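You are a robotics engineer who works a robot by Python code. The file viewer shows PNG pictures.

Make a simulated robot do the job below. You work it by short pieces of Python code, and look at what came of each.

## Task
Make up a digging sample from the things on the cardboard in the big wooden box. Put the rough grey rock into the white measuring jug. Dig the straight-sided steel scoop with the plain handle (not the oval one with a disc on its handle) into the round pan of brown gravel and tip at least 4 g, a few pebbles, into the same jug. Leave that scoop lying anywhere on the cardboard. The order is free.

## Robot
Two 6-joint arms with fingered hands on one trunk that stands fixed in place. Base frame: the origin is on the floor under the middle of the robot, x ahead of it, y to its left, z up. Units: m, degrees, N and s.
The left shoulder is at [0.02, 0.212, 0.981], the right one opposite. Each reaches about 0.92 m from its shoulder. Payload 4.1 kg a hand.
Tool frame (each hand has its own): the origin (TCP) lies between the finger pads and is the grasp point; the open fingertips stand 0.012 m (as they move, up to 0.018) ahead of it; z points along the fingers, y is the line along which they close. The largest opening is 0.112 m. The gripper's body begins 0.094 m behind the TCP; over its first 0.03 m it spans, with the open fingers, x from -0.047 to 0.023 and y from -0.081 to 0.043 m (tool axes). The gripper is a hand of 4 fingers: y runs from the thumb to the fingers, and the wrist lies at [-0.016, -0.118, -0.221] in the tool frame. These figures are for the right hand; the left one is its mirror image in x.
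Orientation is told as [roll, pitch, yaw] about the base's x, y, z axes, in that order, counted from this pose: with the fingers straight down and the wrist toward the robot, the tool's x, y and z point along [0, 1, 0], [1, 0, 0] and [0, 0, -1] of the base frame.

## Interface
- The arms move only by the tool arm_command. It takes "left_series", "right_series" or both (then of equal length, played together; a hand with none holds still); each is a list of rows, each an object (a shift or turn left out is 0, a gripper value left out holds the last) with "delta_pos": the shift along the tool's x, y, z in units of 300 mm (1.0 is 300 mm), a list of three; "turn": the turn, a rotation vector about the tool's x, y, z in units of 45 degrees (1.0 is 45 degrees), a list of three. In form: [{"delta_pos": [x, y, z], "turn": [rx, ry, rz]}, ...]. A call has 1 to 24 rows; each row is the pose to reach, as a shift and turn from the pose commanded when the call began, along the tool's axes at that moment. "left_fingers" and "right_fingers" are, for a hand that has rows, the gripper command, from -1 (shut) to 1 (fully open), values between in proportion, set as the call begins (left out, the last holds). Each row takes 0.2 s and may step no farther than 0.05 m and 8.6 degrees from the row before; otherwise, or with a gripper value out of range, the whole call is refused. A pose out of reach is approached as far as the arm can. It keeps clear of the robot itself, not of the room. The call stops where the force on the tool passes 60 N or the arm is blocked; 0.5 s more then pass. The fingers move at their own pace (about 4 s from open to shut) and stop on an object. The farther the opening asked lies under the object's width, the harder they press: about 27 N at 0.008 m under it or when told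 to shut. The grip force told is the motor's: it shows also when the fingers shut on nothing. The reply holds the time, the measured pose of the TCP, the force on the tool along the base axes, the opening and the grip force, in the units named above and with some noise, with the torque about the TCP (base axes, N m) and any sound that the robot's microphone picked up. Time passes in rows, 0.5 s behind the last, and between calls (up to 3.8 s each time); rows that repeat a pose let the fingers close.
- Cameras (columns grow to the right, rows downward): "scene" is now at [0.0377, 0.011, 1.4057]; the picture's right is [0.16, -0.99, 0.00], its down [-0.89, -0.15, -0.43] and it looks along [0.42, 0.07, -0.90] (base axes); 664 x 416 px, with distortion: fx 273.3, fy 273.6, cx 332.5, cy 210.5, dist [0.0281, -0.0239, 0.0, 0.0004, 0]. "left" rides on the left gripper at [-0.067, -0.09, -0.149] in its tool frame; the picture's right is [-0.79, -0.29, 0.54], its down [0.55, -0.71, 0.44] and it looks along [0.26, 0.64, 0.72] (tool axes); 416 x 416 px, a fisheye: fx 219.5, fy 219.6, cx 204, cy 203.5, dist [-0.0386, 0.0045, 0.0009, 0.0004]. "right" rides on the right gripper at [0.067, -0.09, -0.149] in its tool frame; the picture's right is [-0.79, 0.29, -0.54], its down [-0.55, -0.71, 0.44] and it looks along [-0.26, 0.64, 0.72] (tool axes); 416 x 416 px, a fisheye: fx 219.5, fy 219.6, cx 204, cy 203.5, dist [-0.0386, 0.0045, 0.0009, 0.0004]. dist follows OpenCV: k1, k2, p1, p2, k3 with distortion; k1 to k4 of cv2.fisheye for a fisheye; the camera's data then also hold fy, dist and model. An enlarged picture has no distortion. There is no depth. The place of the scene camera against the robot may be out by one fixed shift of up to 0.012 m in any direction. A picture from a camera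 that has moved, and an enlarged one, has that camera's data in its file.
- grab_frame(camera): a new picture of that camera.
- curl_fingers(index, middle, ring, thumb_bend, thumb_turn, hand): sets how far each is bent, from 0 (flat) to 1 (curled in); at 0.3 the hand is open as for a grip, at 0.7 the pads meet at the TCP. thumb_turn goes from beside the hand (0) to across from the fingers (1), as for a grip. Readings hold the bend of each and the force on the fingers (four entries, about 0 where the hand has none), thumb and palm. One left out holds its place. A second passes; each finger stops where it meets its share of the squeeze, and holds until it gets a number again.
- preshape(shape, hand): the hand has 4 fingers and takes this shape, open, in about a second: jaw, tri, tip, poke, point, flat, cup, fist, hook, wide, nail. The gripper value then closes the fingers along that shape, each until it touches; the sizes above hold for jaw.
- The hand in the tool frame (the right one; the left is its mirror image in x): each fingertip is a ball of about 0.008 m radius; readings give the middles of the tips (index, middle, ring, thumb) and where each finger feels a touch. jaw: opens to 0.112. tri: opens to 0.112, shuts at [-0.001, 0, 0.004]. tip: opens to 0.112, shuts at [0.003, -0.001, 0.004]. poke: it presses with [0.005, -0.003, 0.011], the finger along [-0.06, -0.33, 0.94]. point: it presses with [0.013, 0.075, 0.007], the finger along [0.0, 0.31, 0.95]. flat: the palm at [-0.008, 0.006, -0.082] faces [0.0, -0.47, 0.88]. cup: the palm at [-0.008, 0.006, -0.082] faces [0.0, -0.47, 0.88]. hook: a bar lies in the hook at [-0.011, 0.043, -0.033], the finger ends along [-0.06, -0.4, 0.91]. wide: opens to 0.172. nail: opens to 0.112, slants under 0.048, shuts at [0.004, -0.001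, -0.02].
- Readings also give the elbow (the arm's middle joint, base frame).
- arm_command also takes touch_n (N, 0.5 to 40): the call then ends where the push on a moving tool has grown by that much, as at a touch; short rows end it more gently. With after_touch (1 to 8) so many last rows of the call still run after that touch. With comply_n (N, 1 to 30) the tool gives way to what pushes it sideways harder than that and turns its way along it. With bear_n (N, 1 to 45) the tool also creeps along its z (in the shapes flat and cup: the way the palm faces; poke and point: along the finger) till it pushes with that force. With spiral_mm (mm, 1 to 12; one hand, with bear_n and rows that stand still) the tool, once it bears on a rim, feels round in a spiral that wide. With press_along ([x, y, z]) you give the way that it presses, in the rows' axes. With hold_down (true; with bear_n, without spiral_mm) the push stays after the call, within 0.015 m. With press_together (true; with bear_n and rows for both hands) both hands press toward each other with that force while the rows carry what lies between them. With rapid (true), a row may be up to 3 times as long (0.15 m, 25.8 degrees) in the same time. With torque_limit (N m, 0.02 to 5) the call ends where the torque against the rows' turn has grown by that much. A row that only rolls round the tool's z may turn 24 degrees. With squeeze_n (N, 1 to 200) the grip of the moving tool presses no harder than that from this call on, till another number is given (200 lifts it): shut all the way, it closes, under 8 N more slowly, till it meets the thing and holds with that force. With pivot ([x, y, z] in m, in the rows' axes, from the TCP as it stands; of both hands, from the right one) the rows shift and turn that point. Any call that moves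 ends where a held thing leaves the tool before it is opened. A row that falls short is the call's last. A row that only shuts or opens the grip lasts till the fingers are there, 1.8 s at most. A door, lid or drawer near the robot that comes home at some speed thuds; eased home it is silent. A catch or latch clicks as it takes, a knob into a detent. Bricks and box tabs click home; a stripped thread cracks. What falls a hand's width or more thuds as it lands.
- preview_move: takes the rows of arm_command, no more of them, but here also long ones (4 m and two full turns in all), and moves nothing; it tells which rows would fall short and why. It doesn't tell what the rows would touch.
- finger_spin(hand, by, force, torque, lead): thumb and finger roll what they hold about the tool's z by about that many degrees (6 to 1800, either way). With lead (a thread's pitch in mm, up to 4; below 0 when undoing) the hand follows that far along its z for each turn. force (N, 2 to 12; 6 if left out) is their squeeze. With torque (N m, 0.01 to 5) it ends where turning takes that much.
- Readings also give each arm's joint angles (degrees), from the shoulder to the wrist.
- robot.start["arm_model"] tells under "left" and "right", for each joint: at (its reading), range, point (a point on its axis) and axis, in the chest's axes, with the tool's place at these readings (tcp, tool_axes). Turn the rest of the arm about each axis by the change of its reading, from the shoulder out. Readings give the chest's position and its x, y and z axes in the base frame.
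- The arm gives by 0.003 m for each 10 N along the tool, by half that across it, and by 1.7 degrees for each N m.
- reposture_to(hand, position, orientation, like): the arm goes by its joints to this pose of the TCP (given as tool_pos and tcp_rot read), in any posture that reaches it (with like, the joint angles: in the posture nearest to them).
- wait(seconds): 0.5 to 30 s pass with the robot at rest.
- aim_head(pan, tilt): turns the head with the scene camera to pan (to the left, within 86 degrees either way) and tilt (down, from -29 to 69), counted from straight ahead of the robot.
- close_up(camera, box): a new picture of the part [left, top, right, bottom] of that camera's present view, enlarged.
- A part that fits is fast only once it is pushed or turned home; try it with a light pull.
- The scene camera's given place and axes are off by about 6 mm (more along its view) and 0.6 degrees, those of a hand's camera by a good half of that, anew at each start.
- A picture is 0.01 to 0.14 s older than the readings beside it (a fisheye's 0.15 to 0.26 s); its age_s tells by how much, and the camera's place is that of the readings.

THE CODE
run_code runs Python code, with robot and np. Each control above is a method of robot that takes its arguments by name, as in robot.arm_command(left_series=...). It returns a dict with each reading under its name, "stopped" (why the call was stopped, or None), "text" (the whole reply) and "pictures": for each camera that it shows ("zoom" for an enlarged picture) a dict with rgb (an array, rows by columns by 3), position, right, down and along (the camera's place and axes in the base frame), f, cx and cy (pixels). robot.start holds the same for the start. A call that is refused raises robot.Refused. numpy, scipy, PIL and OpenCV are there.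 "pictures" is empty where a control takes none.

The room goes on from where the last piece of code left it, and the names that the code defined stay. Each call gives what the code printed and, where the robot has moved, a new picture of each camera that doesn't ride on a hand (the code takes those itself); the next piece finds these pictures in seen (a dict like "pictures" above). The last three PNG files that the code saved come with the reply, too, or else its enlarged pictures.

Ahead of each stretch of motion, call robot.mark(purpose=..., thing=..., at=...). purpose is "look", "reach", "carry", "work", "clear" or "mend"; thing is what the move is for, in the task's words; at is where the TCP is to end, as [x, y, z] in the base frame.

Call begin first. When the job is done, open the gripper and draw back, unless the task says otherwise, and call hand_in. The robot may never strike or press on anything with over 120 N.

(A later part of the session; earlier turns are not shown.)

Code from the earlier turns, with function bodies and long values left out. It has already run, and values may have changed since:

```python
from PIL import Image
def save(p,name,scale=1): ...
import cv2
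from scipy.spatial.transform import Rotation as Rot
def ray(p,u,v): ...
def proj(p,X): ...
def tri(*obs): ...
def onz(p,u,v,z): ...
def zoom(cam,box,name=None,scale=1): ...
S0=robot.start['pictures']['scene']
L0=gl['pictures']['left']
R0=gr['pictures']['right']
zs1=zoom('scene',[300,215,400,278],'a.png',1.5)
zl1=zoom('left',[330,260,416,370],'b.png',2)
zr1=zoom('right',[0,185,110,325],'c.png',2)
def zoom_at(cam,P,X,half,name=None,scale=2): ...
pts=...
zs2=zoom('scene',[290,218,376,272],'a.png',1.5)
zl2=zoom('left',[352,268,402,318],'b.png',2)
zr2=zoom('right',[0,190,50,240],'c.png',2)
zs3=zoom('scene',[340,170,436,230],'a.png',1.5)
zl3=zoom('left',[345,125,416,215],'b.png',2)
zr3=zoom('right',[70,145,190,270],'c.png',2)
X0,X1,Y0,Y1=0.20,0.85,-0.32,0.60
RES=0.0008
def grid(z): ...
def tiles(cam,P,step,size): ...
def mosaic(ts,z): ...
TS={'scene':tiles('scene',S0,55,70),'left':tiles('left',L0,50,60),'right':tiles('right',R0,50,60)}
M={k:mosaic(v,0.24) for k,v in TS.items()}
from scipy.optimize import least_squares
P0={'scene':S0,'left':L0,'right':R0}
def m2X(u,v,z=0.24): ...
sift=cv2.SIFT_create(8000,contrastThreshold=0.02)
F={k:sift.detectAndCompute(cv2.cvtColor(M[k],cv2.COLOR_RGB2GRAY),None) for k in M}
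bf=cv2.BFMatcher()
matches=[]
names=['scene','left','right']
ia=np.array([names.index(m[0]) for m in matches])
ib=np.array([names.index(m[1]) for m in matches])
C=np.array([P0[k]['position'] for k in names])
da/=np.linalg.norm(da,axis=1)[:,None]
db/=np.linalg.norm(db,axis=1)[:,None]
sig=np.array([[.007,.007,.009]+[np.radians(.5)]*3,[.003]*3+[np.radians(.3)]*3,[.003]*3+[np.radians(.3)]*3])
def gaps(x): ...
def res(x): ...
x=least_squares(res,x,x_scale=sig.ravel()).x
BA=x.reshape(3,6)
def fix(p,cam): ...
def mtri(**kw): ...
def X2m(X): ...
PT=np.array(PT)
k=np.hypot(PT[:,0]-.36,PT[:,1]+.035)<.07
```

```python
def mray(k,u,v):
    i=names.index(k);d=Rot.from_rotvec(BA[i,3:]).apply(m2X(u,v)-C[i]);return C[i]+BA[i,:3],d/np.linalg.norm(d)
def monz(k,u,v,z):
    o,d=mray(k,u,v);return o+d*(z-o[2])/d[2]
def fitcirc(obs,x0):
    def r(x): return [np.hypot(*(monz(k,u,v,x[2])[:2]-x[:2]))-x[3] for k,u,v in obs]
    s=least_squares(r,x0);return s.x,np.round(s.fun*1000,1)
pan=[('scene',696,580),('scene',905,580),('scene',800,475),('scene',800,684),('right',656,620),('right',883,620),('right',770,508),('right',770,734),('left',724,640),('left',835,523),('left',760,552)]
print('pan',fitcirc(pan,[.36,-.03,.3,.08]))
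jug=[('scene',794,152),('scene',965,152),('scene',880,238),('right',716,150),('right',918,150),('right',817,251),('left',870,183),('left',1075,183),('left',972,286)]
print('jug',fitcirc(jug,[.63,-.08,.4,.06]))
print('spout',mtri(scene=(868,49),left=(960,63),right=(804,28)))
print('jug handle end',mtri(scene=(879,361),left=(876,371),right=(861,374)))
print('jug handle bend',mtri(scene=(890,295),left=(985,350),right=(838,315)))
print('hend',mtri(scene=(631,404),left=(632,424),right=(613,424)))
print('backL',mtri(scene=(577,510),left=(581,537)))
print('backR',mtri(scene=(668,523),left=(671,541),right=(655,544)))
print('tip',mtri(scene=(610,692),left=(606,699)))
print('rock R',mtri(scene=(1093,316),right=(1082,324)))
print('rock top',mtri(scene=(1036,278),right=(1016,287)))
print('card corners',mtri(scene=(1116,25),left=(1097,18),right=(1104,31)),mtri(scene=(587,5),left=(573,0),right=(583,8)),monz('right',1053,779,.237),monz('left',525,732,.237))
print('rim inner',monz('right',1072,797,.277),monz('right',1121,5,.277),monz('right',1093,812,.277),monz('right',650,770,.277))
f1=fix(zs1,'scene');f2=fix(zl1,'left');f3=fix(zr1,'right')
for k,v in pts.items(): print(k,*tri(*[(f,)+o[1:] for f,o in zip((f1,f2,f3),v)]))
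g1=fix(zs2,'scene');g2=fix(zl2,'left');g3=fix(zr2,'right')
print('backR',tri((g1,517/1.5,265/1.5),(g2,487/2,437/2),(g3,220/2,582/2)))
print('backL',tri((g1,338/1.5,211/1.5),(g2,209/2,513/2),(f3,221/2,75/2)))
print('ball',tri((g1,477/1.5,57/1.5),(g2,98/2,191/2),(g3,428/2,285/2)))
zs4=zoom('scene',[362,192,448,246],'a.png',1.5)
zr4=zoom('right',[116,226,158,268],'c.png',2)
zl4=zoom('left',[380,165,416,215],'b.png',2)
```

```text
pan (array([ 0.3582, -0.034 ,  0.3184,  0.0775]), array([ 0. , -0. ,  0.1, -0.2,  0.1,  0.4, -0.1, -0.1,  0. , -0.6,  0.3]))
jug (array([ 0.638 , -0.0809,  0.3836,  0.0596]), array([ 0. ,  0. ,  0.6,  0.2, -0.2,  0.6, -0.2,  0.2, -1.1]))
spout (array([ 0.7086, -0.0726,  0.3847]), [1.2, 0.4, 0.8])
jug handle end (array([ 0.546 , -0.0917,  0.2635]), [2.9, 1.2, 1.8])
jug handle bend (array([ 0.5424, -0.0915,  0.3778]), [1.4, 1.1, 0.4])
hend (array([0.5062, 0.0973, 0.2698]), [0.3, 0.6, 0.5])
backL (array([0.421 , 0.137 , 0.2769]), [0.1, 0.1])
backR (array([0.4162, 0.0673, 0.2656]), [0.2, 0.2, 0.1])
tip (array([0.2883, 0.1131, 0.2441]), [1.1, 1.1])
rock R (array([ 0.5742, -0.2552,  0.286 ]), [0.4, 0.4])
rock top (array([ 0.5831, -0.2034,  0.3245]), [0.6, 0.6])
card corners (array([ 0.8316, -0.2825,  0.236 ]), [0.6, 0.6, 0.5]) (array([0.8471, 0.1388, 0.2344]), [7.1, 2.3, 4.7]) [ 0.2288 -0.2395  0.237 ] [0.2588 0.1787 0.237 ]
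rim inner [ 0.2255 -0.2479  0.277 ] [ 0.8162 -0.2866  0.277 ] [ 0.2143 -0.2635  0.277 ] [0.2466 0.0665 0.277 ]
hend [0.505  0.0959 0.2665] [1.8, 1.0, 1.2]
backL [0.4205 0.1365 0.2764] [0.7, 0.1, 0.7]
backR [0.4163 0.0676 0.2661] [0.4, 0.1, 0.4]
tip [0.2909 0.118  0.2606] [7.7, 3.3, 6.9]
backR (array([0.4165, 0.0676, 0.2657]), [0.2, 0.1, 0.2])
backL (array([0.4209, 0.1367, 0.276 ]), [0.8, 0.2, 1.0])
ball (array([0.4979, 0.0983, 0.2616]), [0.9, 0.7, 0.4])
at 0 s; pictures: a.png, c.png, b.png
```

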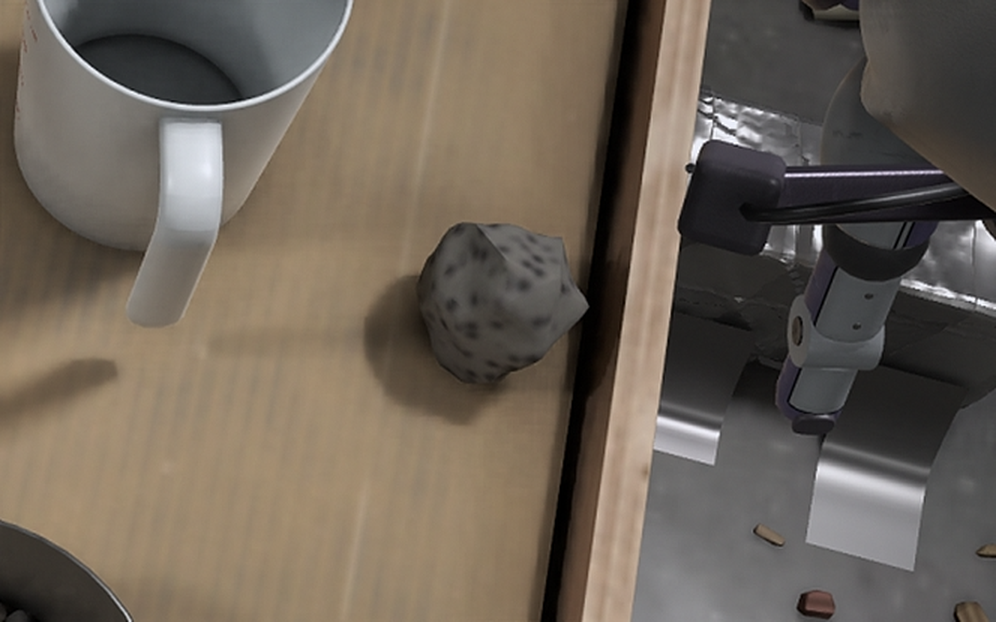

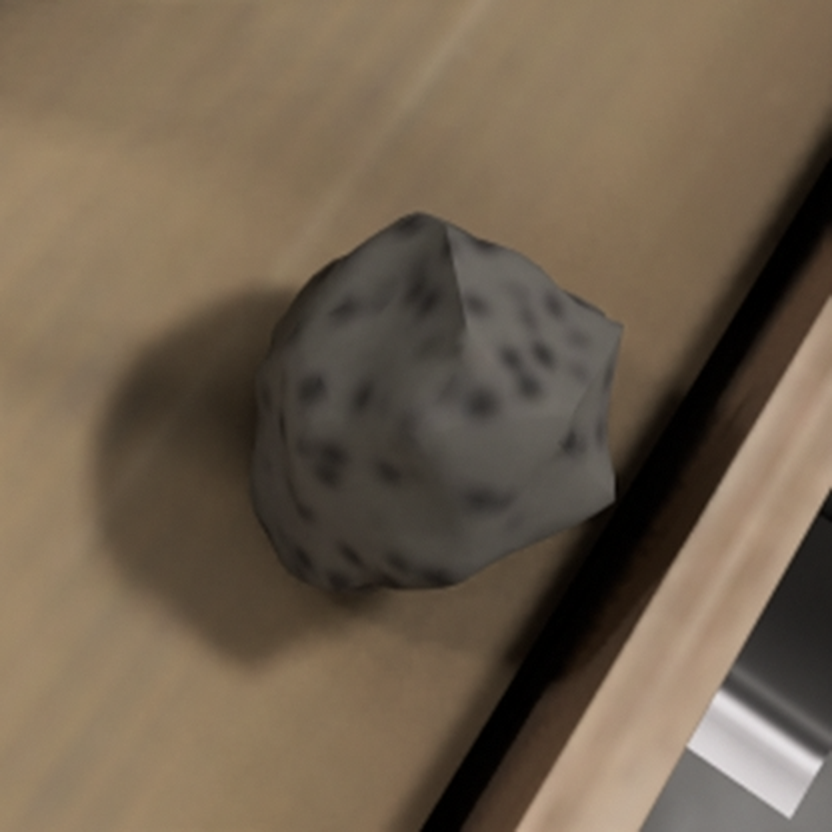

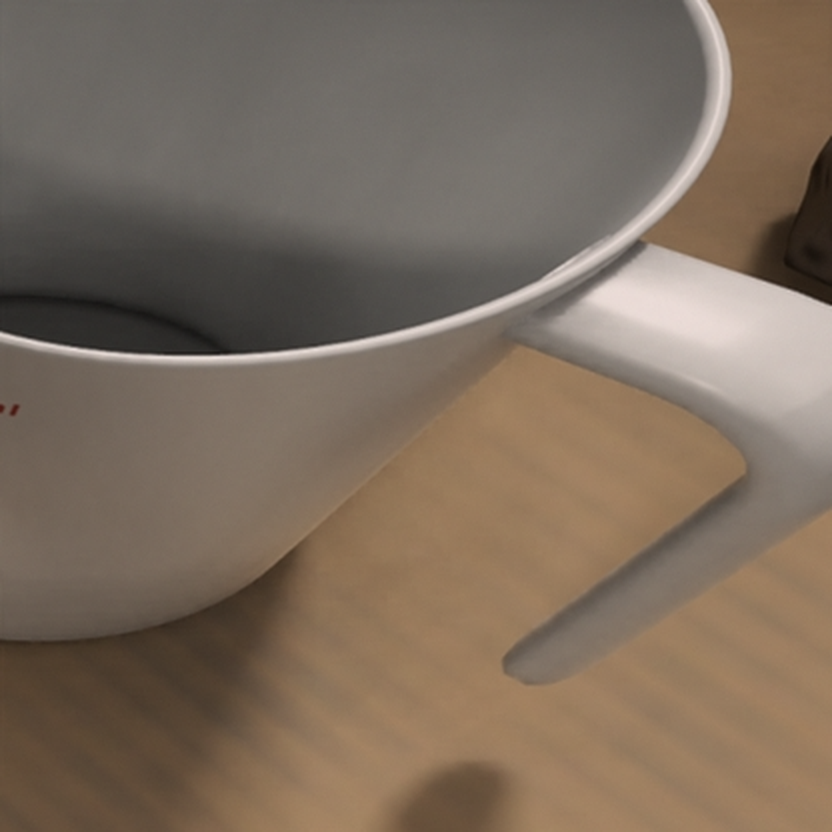

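```python
AM=robot.start['arm_model'];CH=np.array([0,0,0.981])
RB=np.array([[0,1,0],[1,0,0],[0,0,-1.]]).T
def rpy2R(r,p,y): return Rot.from_euler('xyz',[r,p,y],degrees=True).as_matrix()@RB
def R2rpy(R): return Rot.from_matrix(R@RB.T).as_euler('xyz',degrees=True)
def fk(h,q,full=False):
    m=AM[h];R=np.eye(3);t=np.zeros(3);ps=[]
    for i in range(7):
        pt=np.array(m['point'][i]);ps.append(R@pt+t+CH)
        if i==2: continue
        a=np.array(m['axis'][i]);Ri=Rot.from_rotvec(a/np.linalg.norm(a)*np.radians(q[i]-m['at'][i])).as_matrix()
        t=t+R@(pt-Ri@pt);R=R@Ri
    out=(R@np.array(m['tcp'])+t+CH,R@np.array(m['tool_axes']).T)
    return out+(np.array(ps),) if full else out
IDX=[0,1,3,4,5,6]
def ik(h,p,R,q0=None):
    m=AM[h];q0=np.array(m['at'] if q0 is None else q0,float);rg=np.array(m['range'])[IDX]
    def r(x):
        q=np.zeros(7);q[IDX]=x;pp,RR=fk(h,q)
        return np.concatenate([(pp-p)*1000,Rot.from_matrix(RR@R.T).as_rotvec()*200])
    s=least_squares(r,np.clip(q0[IDX],rg[:,0]+.01,rg[:,1]-.01),bounds=(rg[:,0],rg[:,1]))
    q=np.zeros(7);q[IDX]=s.x;return q,float(np.linalg.norm(s.fun))
def show(h,p,R,tag,q0=None):
    q,e=ik(h,np.array(p),R,q0);print(tag,np.round(p,3),np.round(q[IDX]),round(e,1),'wrist',np.round(fk(h,q,True)[2][5],2),'elb',np.round(fk(h,q,True)[2][3],2));return q
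for yaw in(-30,0,30,60): show('right',[.567,-.222,.285],rpy2R(0,0,yaw),f'rock {yaw}')
for yaw in(-30,0,30,60): show('right',[.638,-.081,.33],rpy2R(0,0,yaw),f'jug {yaw}')
def Rs(yaw,pitch): return rpy2R(0,0,yaw)@Rot.from_rotvec([0,np.radians(pitch),0]).as_matrix()
print(Rs(0,40)@[-1,0,0])
for pt in (-20,-10,0,10,20): q=show('left',[.465,.10,.26],Rs(-93,pt),f'scoop {pt}')
TIP=np.array([-.175,0,.022])
for yaw in (-93,-70,-45,-20,0):
    d=Rs(yaw,0)@[-1,0,0]
    for s,z,pt in((-.02,.27,45),(.055,.243,28),(.055,.33,-12)):
        R=Rs(yaw,pt);show('left',np.array([.358,-.034,z])+d*s-R@TIP,R,f'dig {yaw} {pt}')
for yaw in (-45,-20,0,20,45):
    d=Rs(yaw,0)@[-1,0,0]
    for s,z,pt in((-.01,.42,-10),(0,.37,55)):
        R=Rs(yaw,pt);show('left',np.array([.638,-.081,z])+d*s-R@TIP,R,f'pour {yaw} {pt}')
a=zoom('scene',[400,175,500,238],'a.png',1.5)
b=zoom('right',[150,130,400,380],'b.png',2)
c=zoom('scene',[240,112,326,166],'c.png',1.5)
```

```text
rock -30 [ 0.567 -0.222  0.285] [ 14. 118.  28.  68. -26. -66.] 6.7 wrist [ 0.45 -0.18  0.51] elb [ 0.32 -0.21  0.76]
rock 0 [ 0.567 -0.222  0.285] [ 17. 116.  35.  24. -13. -48.] 0.0 wrist [ 0.45 -0.24  0.51] elb [ 0.32 -0.23  0.76]
rock 30 [ 0.567 -0.222  0.285] [ 25. 115.  43. -64. -15.   6.] 0.0 wrist [ 0.47 -0.3   0.51] elb [ 0.31 -0.27  0.75]
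rock 60 [ 0.567 -0.222  0.285] [  33.  118.   29. -133.  -28.   43.] 25.6 wrist [ 0.49 -0.32  0.52] elb [ 0.28 -0.3   0.73]
jug -30 [ 0.638 -0.081  0.33 ] [  0. 118.  20.  94. -29. -82.] 35.9 wrist [ 0.5  -0.06  0.57] elb [ 0.33 -0.14  0.79]
jug 0 [ 0.638 -0.081  0.33 ] [   7.  118.   19.  102.  -11. -120.] 20.0 wrist [ 0.5  -0.11  0.56] elb [ 0.33 -0.18  0.77]
jug 30 [ 0.638 -0.081  0.33 ] [  6. 118.  34. -53.  -5.  12.] 14.1 wrist [ 0.53 -0.16  0.56] elb [ 0.33 -0.17  0.78]
jug 60 [ 0.638 -0.081  0.33 ] [  16.  118.   31. -120.  -19.   45.] 36.8 wrist [ 0.54 -0.18  0.57] elb [ 0.32 -0.22  0.76]
[ 0.     -0.766  -0.6428]
scoop -20 [0.465 0.1   0.26 ] [  26.  118.   35. -164.  -39.   57.] 64.0 wrist [0.48 0.21 0.52] elb [0.3  0.27 0.74]
scoop -10 [0.465 0.1   0.26 ] [  26.  118.   39. -158.  -33.   46.] 43.2 wrist [0.47 0.21 0.51] elb [0.3  0.27 0.74]
scoop 0 [0.465 0.1   0.26 ] [  27.  118.   44. -146.  -27.   29.] 23.7 wrist [0.46 0.21 0.5 ] elb [0.3  0.27 0.74]
scoop 10 [0.465 0.1   0.26 ] [  27.  118.   50. -125.  -23.    2.] 6.1 wrist [0.44 0.22 0.49] elb [0.3  0.27 0.74]
scoop 20 [0.465 0.1   0.26 ] [ 24. 117.  60. -85. -23. -41.] 0.0 wrist [0.41 0.22 0.47] elb [0.31 0.27 0.75]
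dig -93 45 [ 0.486 -0.041  0.409] [ -7. 106.  92. -23. -57. -89.] 0.0 wrist [0.35 0.08 0.58] elb [0.37 0.13 0.87]
dig -93 28 [ 0.447 -0.039  0.345] [ -4. 110.  83. -30. -39. -75.] 0.0 wrist [0.36 0.08 0.55] elb [0.36 0.13 0.84]
dig -93 -12 [ 0.479 -0.04   0.315] [   9.  118.   41. -150.  -32.   56.] 37.3 wrist [0.5  0.08 0.56] elb [0.33 0.19 0.77]
dig -70 45 [0.478 0.01  0.409] [-12. 108.  93.  -0. -70. -83.] 0.0 wrist [0.3  0.07 0.58] elb [0.35 0.1  0.86]
dig -70 28 [ 0.442 -0.003  0.345] [ -8. 112.  85.  -7. -53. -72.] 0.0 wrist [0.32 0.08 0.55] elb [0.35 0.11 0.83]
dig -70 -12 [0.471 0.007 0.315] [  16.  118.   44. -136.  -27.   56.] 1.0 wrist [0.49 0.14 0.53] elb [0.32 0.22 0.76]
dig -45 45 [0.449 0.057 0.409] [-19. 112.  89.  26. -76. -72.] 0.0 wrist [0.26 0.04 0.58] elb [0.33 0.05 0.85]
dig -45 28 [0.421 0.029 0.345] [-15. 115.  84.  17. -62. -62.] 0.0 wrist [0.27 0.05 0.55] elb [0.33 0.07 0.83]
dig -45 -12 [0.443 0.051 0.315] [ 11. 108.  76. -43. -26. -13.] 0.0 wrist [0.4  0.18 0.53] elb [0.36 0.22 0.82]
dig -20 45 [0.402 0.086 0.409] [-26. 115.  82.  55. -74. -65.] 0.0 wrist [ 0.24 -0.01  0.58] elb [0.31 0.01 0.85]
dig -20 28 [0.389 0.05  0.345] [-22. 118.  78.  43. -63. -53.] 1.9 wrist [0.25 0.01 0.55] elb [0.31 0.03 0.83]
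dig -20 -12 [0.399 0.079 0.315] [ 12. 109.  88. -14. -47. -21.] 0.0 wrist [0.31 0.18 0.53] elb [0.35 0.23 0.81]
dig 0 45 [0.358 0.094 0.409] [-30. 116.  74.  77. -72. -64.] 0.0 wrist [ 0.24 -0.05  0.58] elb [ 0.3  -0.    0.85]
dig 0 28 [0.358 0.055 0.345] [-26. 118.  73.  65. -60. -50.] 9.4 wrist [ 0.25 -0.03  0.56] elb [0.3  0.01 0.83]
dig 0 -12 [0.358 0.087 0.315] [  9. 113.  94.   1. -65. -12.] 0.0 wrist [0.24 0.15 0.53] elb [0.34 0.2  0.79]
pour -45 -10 [0.77  0.051 0.411] [   8.  113.   29. -107.  -14.   60.] 89.2 wrist [0.6  0.16 0.64] elb [0.35 0.19 0.8 ]
pour -45 55 [ 0.696 -0.023  0.526] [ -22.  108.   36.   54.  -39. -120.] 0.0 wrist [ 0.49 -0.06  0.67] elb [0.34 0.04 0.88]
pour -20 -10 [0.702 0.094 0.411] [  11.  112.   32. -107.   -9.   77.] 15.0 wrist [0.59 0.18 0.63] elb [0.35 0.21 0.8 ]
pour -20 55 [ 0.666 -0.004  0.526] [ -24.  118.   11.   84.  -54. -139.] 6.6 wrist [ 0.49 -0.12  0.67] elb [0.3  0.02 0.83]
pour 0 -10 [0.638 0.105 0.411] [  5. 102.  43.  65.  -5. -76.] 0.0 wrist [0.52 0.16 0.63] elb [0.38 0.2  0.87]
pour 0 55 [0.638 0.001 0.526] [ -25.  118.    9.   93.  -66. -135.] 31.5 wrist [ 0.49 -0.14  0.69] elb [0.3  0.02 0.83]
pour 20 -10 [0.574 0.094 0.411] [ -3.  99.  67.  43. -34. -26.] 0.0 wrist [0.44 0.1  0.63] elb [0.38 0.16 0.9 ]
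pour 20 55 [ 0.61  -0.004  0.526] [ -26.  118.    5.  101.  -77. -129.] 58.9 wrist [ 0.49 -0.15  0.71] elb [0.3  0.01 0.83]
pour 45 -10 [0.506 0.051 0.411] [-15. 104.  68.  69. -48. -15.] 0.0 wrist [0.38 0.01 0.63] elb [0.36 0.09 0.9 ]
pour 45 55 [ 0.58  -0.023  0.526] [ -26.  117.    2.  113.  -89. -118.] 94.5 wrist [ 0.51 -0.16  0.74] elb [0.3  0.01 0.84]
at 0 s; pictures: a.png, b.png, c.png
```

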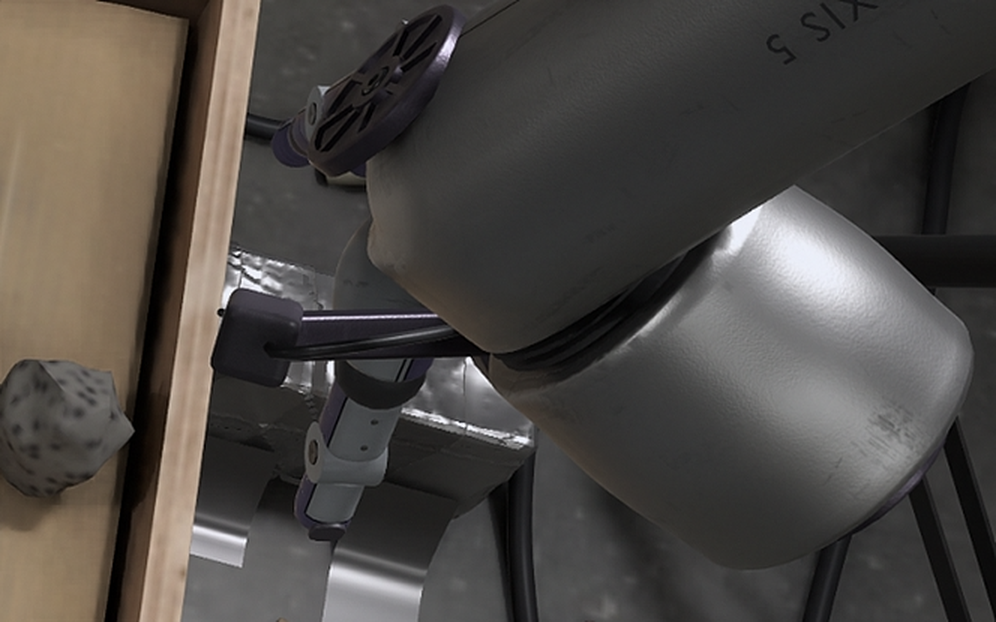

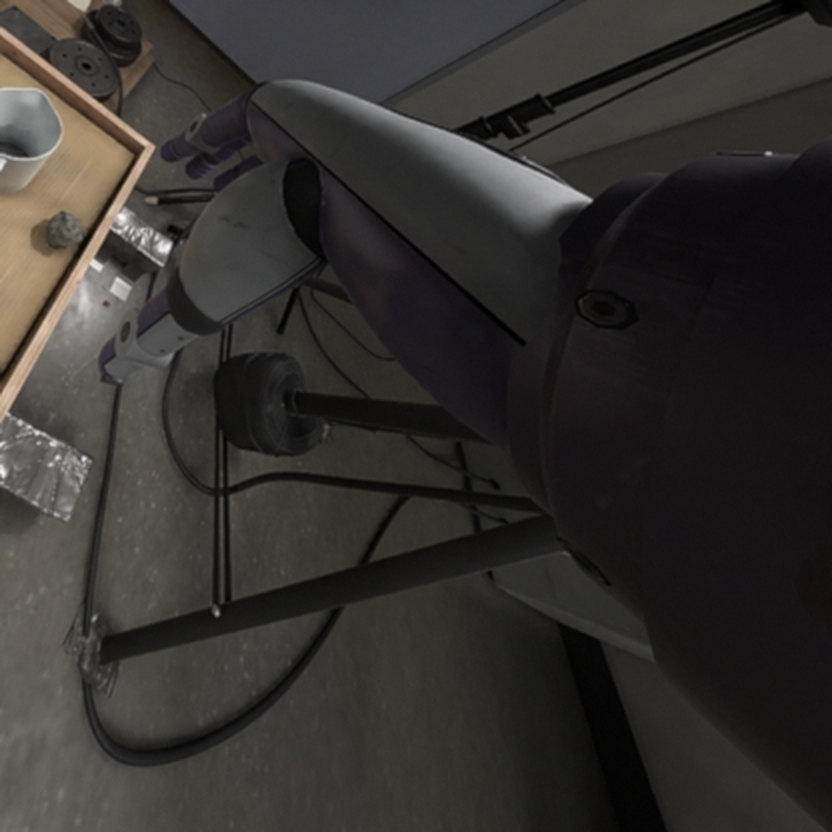

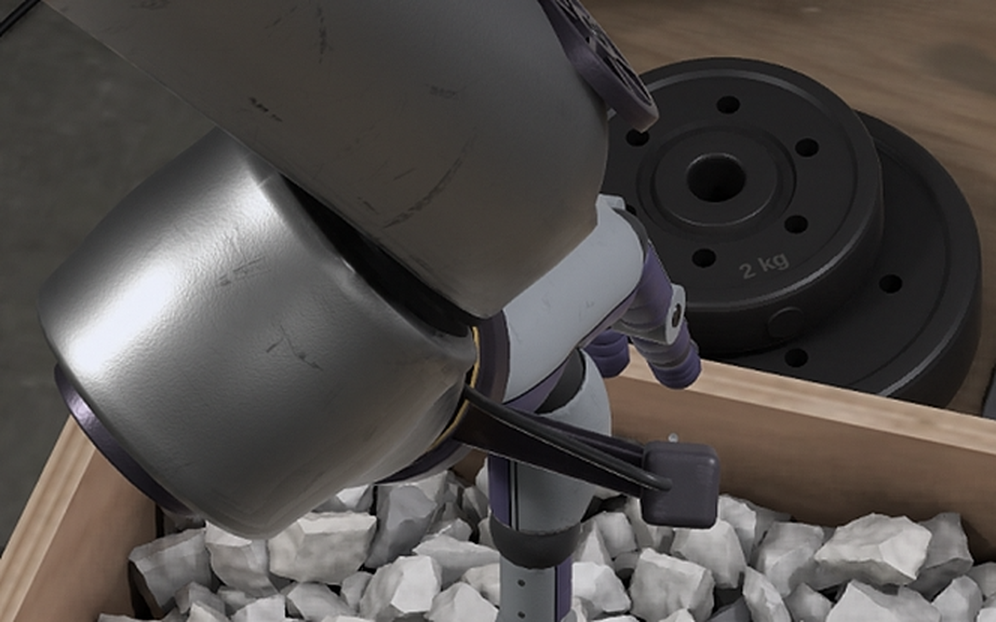

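```python
def Rv(v): return Rot.from_rotvec(np.radians(v)).as_matrix()
def scoopR(head,pitch,roll=0): return Rv([0,0,head])@Rv([0,pitch,0])@Rv([roll,0,0])
GT={'left':np.diag([-1.,1,-1]),'right':np.diag([1.,-1,-1])}
def st(h,p,R,q0=None):
    q,e=ik(h,np.array(p),R,q0)
    return ('%22s'%('x%d'%e) if e>.5 else '%22s'%(' '.join('%d'%a for a in q[[1,3,4,5,6]])))
print('rock in jug: rows pitch, cols yaw')
for roll in (0,10):
  for pt in (-20,-15,-10,-5,0,10):
    print(roll,pt,*[st('right',[.638,-.081,.335],Rv([roll,0,0])@Rv([0,pt,0])@rpy2R(0,0,y)) for y in(-15,0,15,30)])
for h in('left','right'):
  print(h,'grasp: rows alpha, cols beta -25..25')
  for al in(0,5,10,15,20):
    print(al,*[st(h,[.455,.10,.264],scoopR(177,al,be)@GT[h]) for be in(-25,-15,-8,0,8,15,25)])
```

```text
rock in jug: rows pitch, cols yaw
0 -20                    x29                    x21                    x14                     x9
0 -15                    x24                    x16                    x10                     x6
0 -10                    x21                    x14                     x9                     x6
0 -5                    x20                    x13                    x12                     x8
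0 0                    x22                    x16                    x22                    x10
0 10                    x33                    x27                    x15                    x25
10 -20                    x22                    x18                    x15                    x13
10 -15                    x17                    x13                    x10                    x10
10 -10                    x13                    x10                     x8                     x9
10 -5                    x13                    x11                     x8                    x10
10 0                    x15                    x19                     x9                    x13
10 10                    x26                    x12                    x17                    x29
left grasp: rows alpha, cols beta -25..25
0                     x9                    x18                    x11                    x17                    x26                    x36                    x54
5       116 59 -101 6 -3                     x3                     x1                     x7                    x18                    x30                    x49
10                    x18      114 61 -47 -5 -58     114 62 -86 -11 -28      117 50 -126 -23 3                    x11                    x24                    x45
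15                    x12     114 62 -28 -10 -77     113 65 -59 -15 -55     115 60 -95 -20 -28                     x6                    x20                    x42
20     117 52 28 -10 -130     114 64 -22 -17 -86     114 67 -46 -20 -69     114 64 -77 -23 -48                     x2                    x17                    x39
right grasp: rows alpha, cols beta -25..25
0                    x73                    x60                    x54                    x50                    x49                    x52                    x60
5                    x71                    x57                    x51                    x47                    x47                    x51                    x57
10                    x69                    x55                    x49                    x45                    x47                    x52                    x57
15                    x68                    x55                    x49                    x46                    x47                    x53                    x64
20                    x68                    x56                    x50                    x48                    x49                    x54                    x64
at 0 s; pictures: none, as the robot has not moved
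```

```python
from scipy.optimize import minimize
def jac(h,q):
    p,R=fk(h,q);J=[]
    for i in IDX:
        q2=np.array(q,float);q2[i]+=.1;p2,R2=fk(h,q2)
        J.append(np.concatenate([(p2-p),0.25*Rot.from_matrix(R2@R.T).as_rotvec()])/np.radians(.1))
    return np.array(J).T
def smin(h,q):
    J=jac(h,q);return np.linalg.svd(J)[1][-1]*np.sign(np.linalg.det(J))
def Q(x): q=np.zeros(7);q[IDX]=x;return q
print(smin('right',AM['right']['at']),smin('left',AM['left']['at']))
for tilt in(3,8,12,16,20):
  for x0 in([6,116,34,20,-15,-50],[6,116,34,-40,-15,10],[6,116,34,-20,15,-20]):
    cons=[{'type':'eq','fun':lambda x:(fk('right',Q(x))[0][:2]-[.638,-.081])*1000},{'type':'ineq','fun':lambda x:(-fk('right',Q(x))[1][2,2]-np.cos(np.radians(tilt)))*1000}]
    s=minimize(lambda x:fk('right',Q(x))[0][2]*1000,x0,constraints=cons,bounds=[(-60,60),(0,117),(5,140),(-160,160),(-110,110),(-170,170)],method='SLSQP')
    print(tilt,round(s.fun),np.round(s.x),np.round(R2rpy(fk('right',Q(s.x))[1])),round(smin('right',Q(s.x)),3))
CMD={h:(np.array(AM[h]['tcp'])+CH,RB.copy()) for h in('left','right')}
def rows_of(h,poses):
    p0,R0_=CMD[h]
    return [{'delta_pos':[float(a) for a in R0_.T@(np.array(p)-p0)/.3],'turn':[float(a) for a in np.degrees(Rot.from_matrix(R0_.T@R).as_rotvec())/45]} for p,R in poses]
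pv=robot.preview_move(right_series=rows_of('right',[([.567,-.222,.38],rpy2R(0,0,10)),([.567,-.222,.285],rpy2R(0,0,10)),([.567,-.222,.47],rpy2R(0,0,10)),([.638,-.081,.47],rpy2R(0,-10,25)),([.638,-.081,.37],rpy2R(0,-10,25)),([.638,-.081,.36],rpy2R(0,-10,25)),([.638,-.081,.35],rpy2R(0,-10,25)),([.638,-.081,.34],rpy2R(0,-10,25)),([.638,-.081,.33],rpy2R(0,-10,25))]))
print(pv)
```

```text
-0.07618189382418483 0.03583000271984397
3 349 [  6. 117.  35. -52.  -8.   9.] [-1. -3. 32.] -0.013
3 349 [  6. 117.  35. -52.  -8.   9.] [-1. -3. 32.] -0.013
3 349 [  6. 117.  35. -52.  -8.   9.] [-1. -3. 32.] -0.013
8 346 [  6. 117.  37. -39. -13.  -8.] [-4. -7. 35.] -0.022
8 346 [  6. 117.  37. -39. -13.  -8.] [-4. -7. 35.] -0.022
8 346 [  6. 117.  37. -39. -13.  -8.] [-4. -7. 35.] -0.022
12 345 [  6. 117.  38. -38. -15. -16.] [-9. -7. 41.] -0.025
12 345 [  6. 117.  38. -38. -15. -16.] [-9. -7. 41.] -0.025
12 345 [  6. 117.  38. -38. -15. -16.] [-9. -7. 41.] -0.025
16 344 [  6. 117.  38. -41. -16. -22.] [-15.  -6.  49.] -0.025
16 344 [  6. 117.  38. -41. -16. -22.] [-15.  -6.  49.] -0.025
16 344 [  6. 117.  38. -41. -16. -22.] [-15.  -6.  49.] -0.025
20 343 [  6. 117.  39. -45. -16. -28.] [-20.  -4.  56.] -0.024
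20 343 [  6. 117.  39. -45. -16. -28.] [-20.  -4.  56.] -0.024
20 343 [  6. 117.  39. -45. -16. -28.] [-20.  -4.  56.] -0.024
{'stopped': None, 'text': 'right hand would fall short: row 9 (row 9: joint 2 at its end (1 is at the shoulder); short by 0.012 m and 0.0 degrees; no clear posture reaches the last pose from here)\nright fingertips at the last pose, as now bent (base frame): [[0.69, -0.044, 0.337], [0.7, -0.064, 0.337], [0.709, -0.085, 0.341], [0.581, -0.107, 0.317]]', 'right hand would fall short': 'row 9 (row 9: joint 2 at its end (1 is at the shoulder); short by 0.012 m and 0.0 degrees; no clear posture reaches the last pose from here)', 'right fingertips at the last pose, as now bent (base frame)': [[0.69, -0.044, 0.337], [0.7, -0.064, 0.337], [0.709, -0.085, 0.341], [0.581, -0.107, 0.317]], 'pictures': {}}
at 0 s; pictures: scene
```

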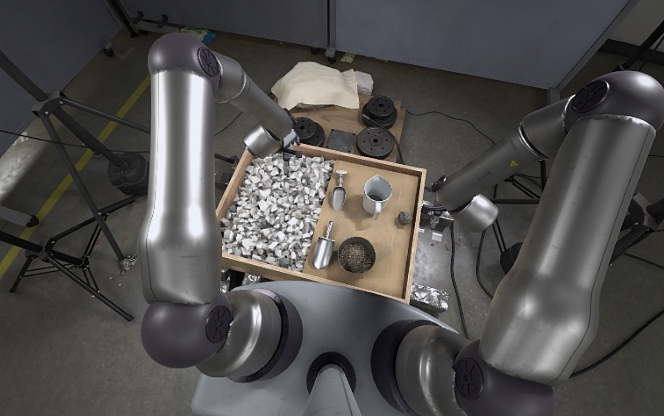

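```python
zl5=zoom('left',[396,150,416,240],'b.png',2)
print({k:v for k,v in zl5.items() if k in('f','cx','cy')})
from PIL import ImageDraw
def overlay(p,segs,name,scale=2,pts=()):
    im=Image.fromarray(p['rgb'].astype(np.uint8));im=im.resize((int(im.width*scale),int(im.height*scale)),Image.LANCZOS);d=ImageDraw.Draw(im)
    for s in segs:
        uv=(proj(p,s)+.5)*scale-.5;d.line([tuple(a) for a in uv],fill=(0,255,0),width=1)
    for X in pts:
        u,v=(proj(p,X)[0]+.5)*scale-.5;d.ellipse([u-3,v-3,u+3,v+3],outline=(255,0,0))
    im.save(name)
def circ(c,r,n=49): a=np.linspace(0,2*np.pi,n);return np.array(c)+r*np.stack([np.cos(a),np.sin(a),0*a],1)
segs=[np.array([[.567,-.222,.237],[.567,-.222,.312]]),circ([.567,-.222,.28],.03)]
overlay(fix(zl5,'left'),segs,'b.png');overlay(fix(zr4,'right'),segs,'c.png')
```

```text
{'f': 610.8, 'cx': -671.7, 'cy': 249.5}
at 0 s; pictures: b.png, c.png
```

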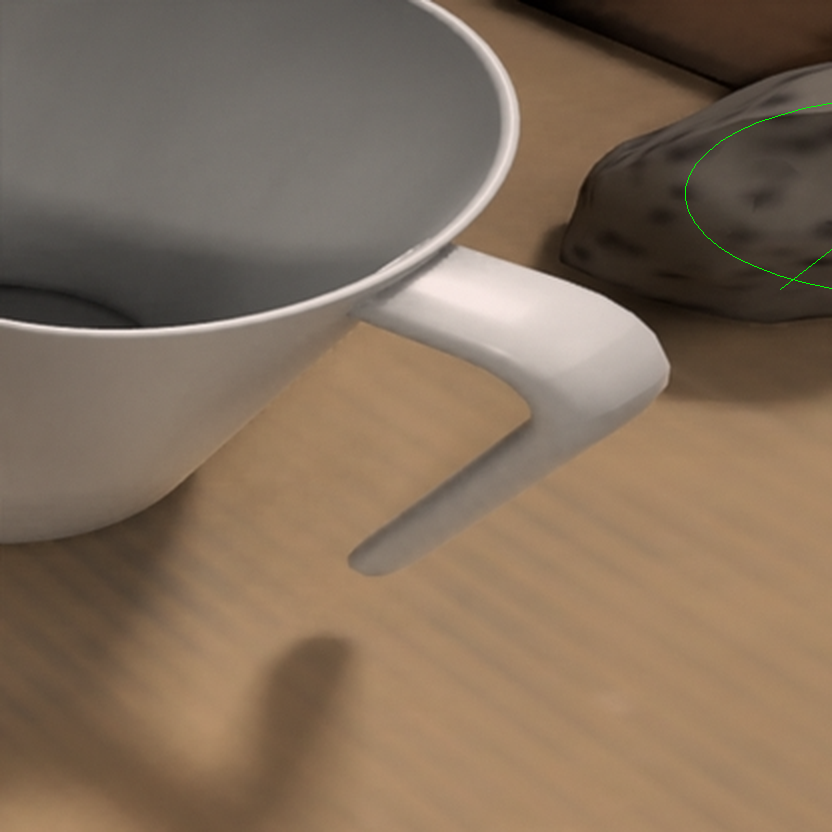

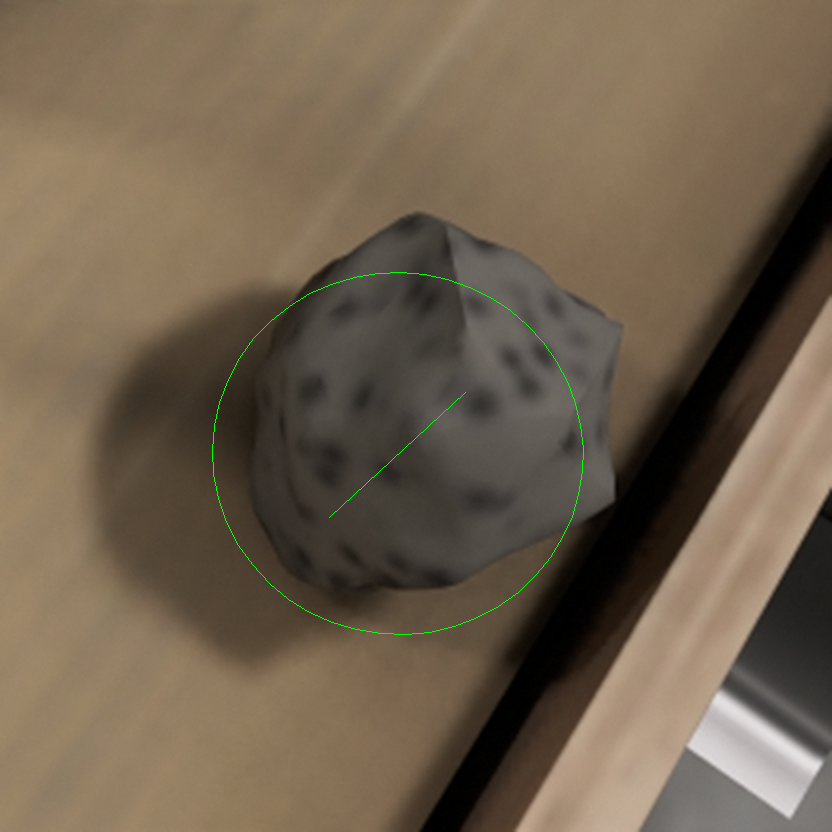

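```python
from scipy.interpolate import PchipInterpolator
def path(h,wps,n,start=None):
    ps=[start or CMD[h]]+[(np.array(p,float),R) for p,R in wps]
    Rm=ps[len(ps)//2][1]
    V=np.array([np.concatenate([p,Rot.from_matrix(R@Rm.T).as_rotvec()*.25]) for p,R in ps])
    s=np.concatenate([[0],np.cumsum(np.linalg.norm(np.diff(V,axis=0),axis=1)+1e-6)]);s/=s[-1]
    t=np.arange(1,n+1)/n;t=t*t*(3-2*t)
    W=PchipInterpolator(s,V)(t)
    return [(w[:3],Rot.from_rotvec(w[3:]/.25).as_matrix()@Rm) for w in W]
LAST=robot.start
def check(h,poses,q=None,every=1,verbose=True):
    q=np.array(LAST[h+'_joint angles'] if q is None else q,float);prev=CMD[h]
    for i,(p,R) in enumerate(poses):
        q2,e=ik(h,p,R,q)
        if verbose and(i%every==0 or i==len(poses)-1 or e>.5): print(i,np.round(p,3),np.round(R2rpy(R)),np.round(q2[IDX]),'e%.1f dq%.0f s%.3f'%(e,abs(q2-q).max(),smin(h,q2)),'step %.3f %.1f'%(np.linalg.norm(p-prev[0]),np.degrees(Rot.from_matrix(R@prev[1].T).magnitude())))
        q=q2;prev=(p,R)
    return q
def meas(h,r=None):
    r=r or LAST;return np.array(r[h+'_tool_pos'],float),rpy2R(*r[h+'_tcp_rot'])
def rep(h,r):
    print('stopped',r['stopped'],'t',r.get('time_s'))
    for k in r:
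        if (k.startswith(h+'_') and 'elbow' not in k) or not(k.startswith(('left_','right_','chest','head')) or k in('text','pictures','stopped','time_s')): print(' ',k,r[k])
def go(h,poses,fingers=None,quiet=False,**kw):
    global LAST
    a={h+'_series':rows_of(h,poses)}
    if fingers is not None: a[h+'_fingers']=float(fingers)
    r=robot.arm_command(**a,**kw);LAST=r
    mp,mR=meas(h,r)
    if r['stopped'] or any(k in kw for k in('bear_n','comply_n')): CMD[h]=(mp,mR)
    else: CMD[h]=(np.array(poses[-1][0],float),poses[-1][1])
    if not quiet: rep(h,r)
    print('err mm',np.round((mp-poses[-1][0])*1000,1),'deg',round(np.degrees(Rot.from_matrix(mR@poses[-1][1].T).magnitude()),1))
    return r
def gap2v(g): return 2*g/.112-1
RG=rpy2R(0,-5,15)
ps=path('right',[([.569,-.226,.352],RG)],12)
check('right',ps,every=3)
pv=robot.preview_move(right_series=rows_of('right',ps+[(np.array([.576,-.224,.272]),RG)]));print(pv['text'])
if 'fall short' not in pv['text']:
    robot.mark(purpose='reach',thing='rough grey rock',at=[.575,-.224,.28])
    r=go('right',ps,fingers=gap2v(.1))
    R1=robot.grab_frame(camera='right')['pictures']['right'];save(R1,'r.png',2)
    zr5=zoom_at('right',R1,[.575,-.226,.27],45,'c.png')
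```

```text
0 [ 0.457 -0.23   0.632] [ 0. -0.  0.] [  3.  57. 128.  19. -46. -29.] e0.0 dq1 s-0.077 step 0.006 0.3
3 [ 0.484 -0.229  0.564] [ 0. -1.  4.] [  8.  67. 118.  11. -47. -29.] e0.0 dq5 s-0.087 step 0.032 1.6
6 [ 0.526 -0.227  0.46 ] [ 0. -3.  9.] [ 13.  83.  98.   1. -42. -31.] e0.0 dq8 s-0.091 step 0.038 2.0
9 [ 0.561 -0.226  0.373] [ 0. -5. 14.] [ 18.  97.  75. -10. -33. -28.] e0.0 dq7 s-0.077 step 0.025 1.3
11 [ 0.569 -0.226  0.352] [ 0. -5. 15.] [ 19. 101.  68. -14. -30. -26.] e0.0 dq2 s-0.070 step 0.006 0.3
right hand would fall short: row 13 (row 13: joint 2 at its end (1 is at the shoulder); short by 0.005 m and 0.0 degrees; no clear posture reaches the last pose from here)
right fingertips at the last pose, as now bent (base frame): [[0.634, -0.196, 0.273], [0.641, -0.218, 0.273], [0.646, -0.24, 0.277], [0.515, -0.24, 0.264]]
at 0 s; pictures: scene
```

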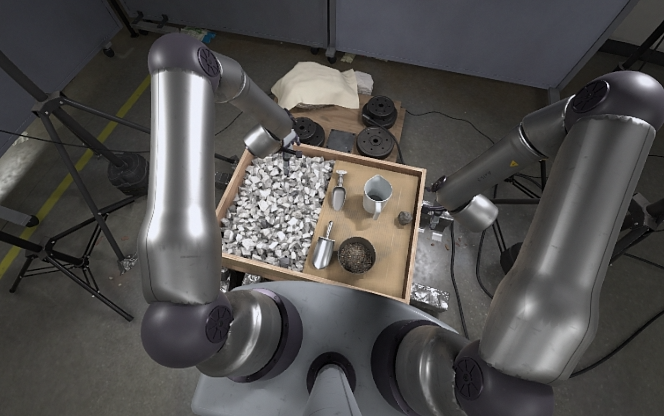

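```python
def lowest(h,xy,R,q0):
    q=np.array(q0,float)
    def r(x):
        qq=Q([x[0],117.5,*x[1:5]]);p,RR=fk(h,qq)
        return np.concatenate([(p-[*xy,x[5]])*1000,Rot.from_matrix(RR@R.T).as_rotvec()*200])
    s=least_squares(r,[q[0],q[2],q[3],q[4],q[5],.3]);return s.x,np.linalg.norm(s.fun)
for roll in(-5,0,5):
  for pt in(-10,-5,0):
    print(roll,pt,*['%.3f(%d,%d)'%(lambda o:(o[0][5],o[0][3],o[1]))(lowest('right',[.576,-.224],rpy2R(roll,pt,y),[19,117,40,-14,-18,-26])) for y in(-10,0,10,20,30)])
```

```text
-5 -10 0.299(-34,0) 0.291(-32,0) 0.286(-29,0) 0.283(-27,0) 0.284(-26,0)
-5 -5 0.294(-25,0) 0.288(-22,0) 0.283(-20,0) 0.281(-19,0) 0.281(-19,0)
-5 0 0.293(-17,0) 0.289(-11,0) 0.286(-8,0) 0.282(-10,0) 0.281(-12,0)
0 -10 0.294(-33,0) 0.288(-30,0) 0.284(-28,0) 0.284(-26,0) 0.289(-26,0)
0 -5 0.289(-23,0) 0.285(-20,0) 0.282(-19,0) 0.281(-19,0) 0.286(-19,0)
0 0 0.289(-12,0) 0.287(-7,0) 0.284(-9,0) 0.282(-11,0) 0.285(-14,0)
5 -10 0.290(-32,0) 0.286(-29,0) 0.285(-27,0) 0.288(-26,0) 0.298(-27,0)
5 -5 0.286(-22,0) 0.283(-20,0) 0.282(-19,0) 0.285(-19,0) 0.296(-22,0)
5 0 0.287(-10,0) 0.285(-9,0) 0.283(-11,0) 0.285(-13,0) 0.298(-18,0)
at 0 s; pictures: none, as the robot has not moved
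```

```python
robot.mark(purpose='reach',thing='rough grey rock',at=[.575,-.224,.28])
r=go('right',ps,fingers=gap2v(.1))
R1=robot.grab_frame(camera='right')['pictures']['right'];save(R1,'r.png',2)
zr5=zoom_at('right',R1,[.575,-.226,.27],45,'c.png')
zl6=zoom('left',[372,110,416,240],'b.png',2)
```

```text
stopped None t 2.9
  right_tool_pos [0.5691, -0.2242, 0.3522]
  right_tcp_rot [0.1, -4.9, 15.1]
  right_force [0.1, 0.1, -0.1]
  right_wrist_torque [0.0, -0.02, 0.0]
  right_finger_gap 0.1009
  right_gripper_force 0.1
  right_shape jaw
  right_bend [0.34, 0.34, 0.34, 0.34, 0.98]
  right_finger forces [0.0, 0.0, 0.0, 0.1, 0.1, 0.0]
  right_fingertips [[0.0104, 0.0567, 0.0047], [-0.0109, 0.0585, 0.0037], [-0.0345, 0.0583, 0.0001], [0.0003, -0.0586, 0.0025]]
  right_joint angles [18.5, 100.9, 0.0, 67.8, -13.8, -29.6, -26.2]
  right joints allow a turn about the tool's z of [90.0, -30.0]
err mm [0.1 1.8 0.2] deg 0.2
at 3 s; pictures: scene, r.png, c.png, b.png
```

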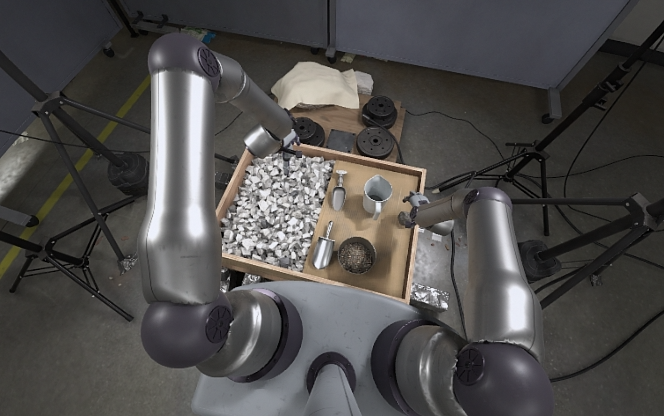

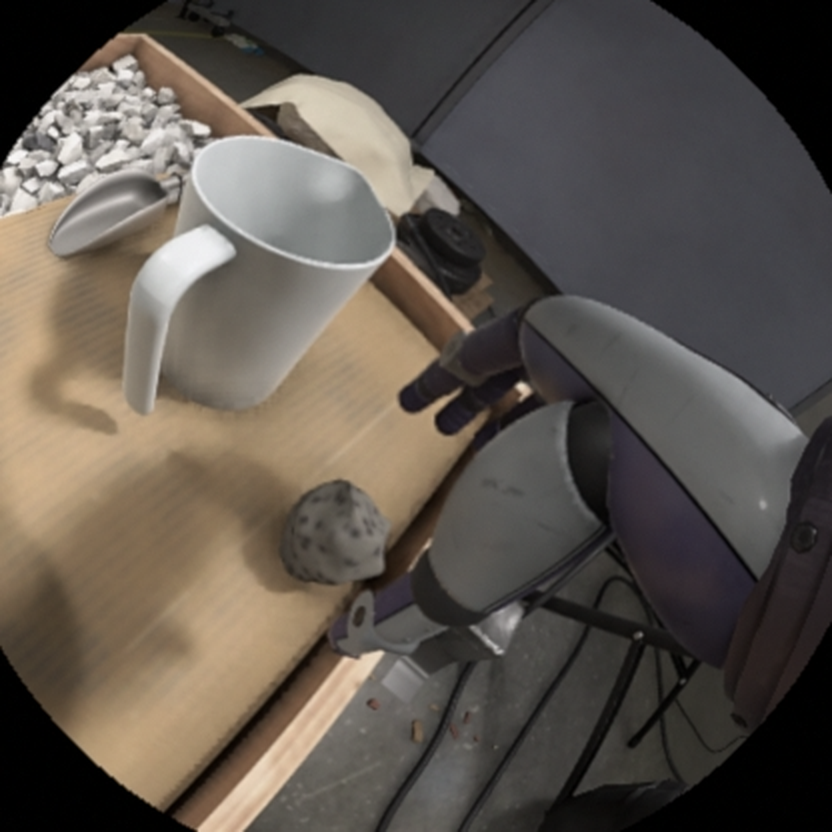

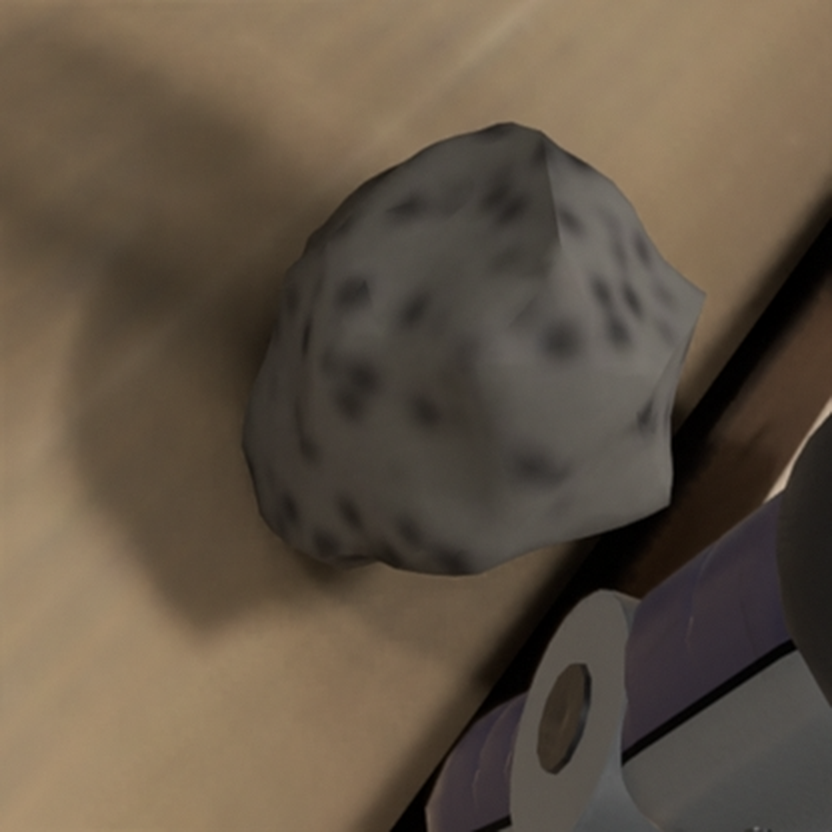

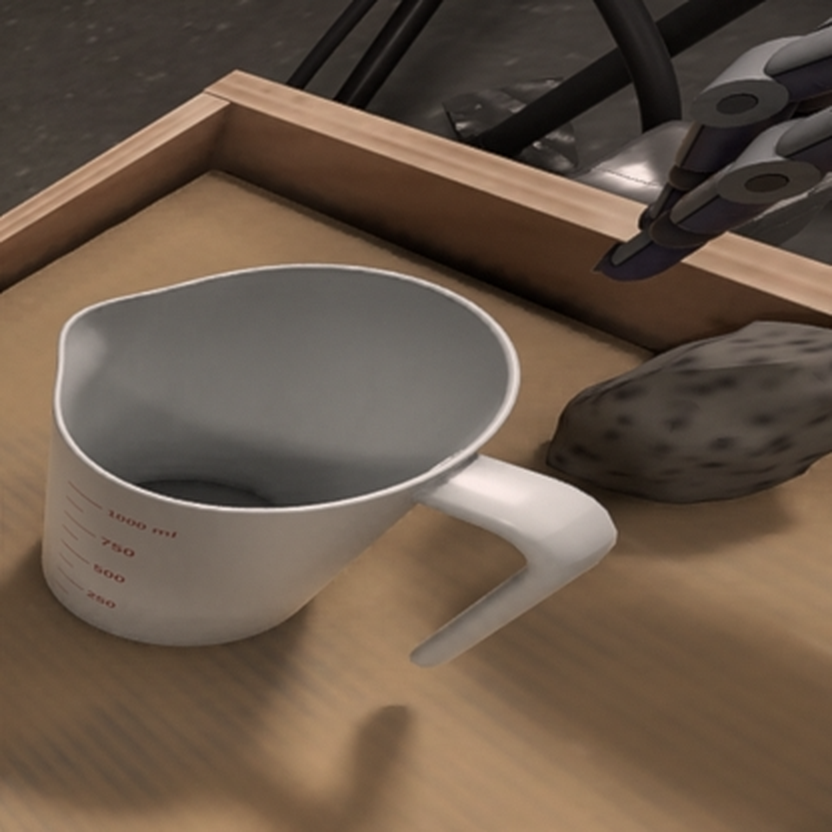

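```python
from matplotlib.path import Path as MP
```

```text
Traceback (most recent call last):
  File "code15", line 2, in <module>
    from matplotlib.path import Path as MP
ModuleNotFoundError: No module named 'matplotlib'
at 3 s; pictures: none, as the robot has not moved
```

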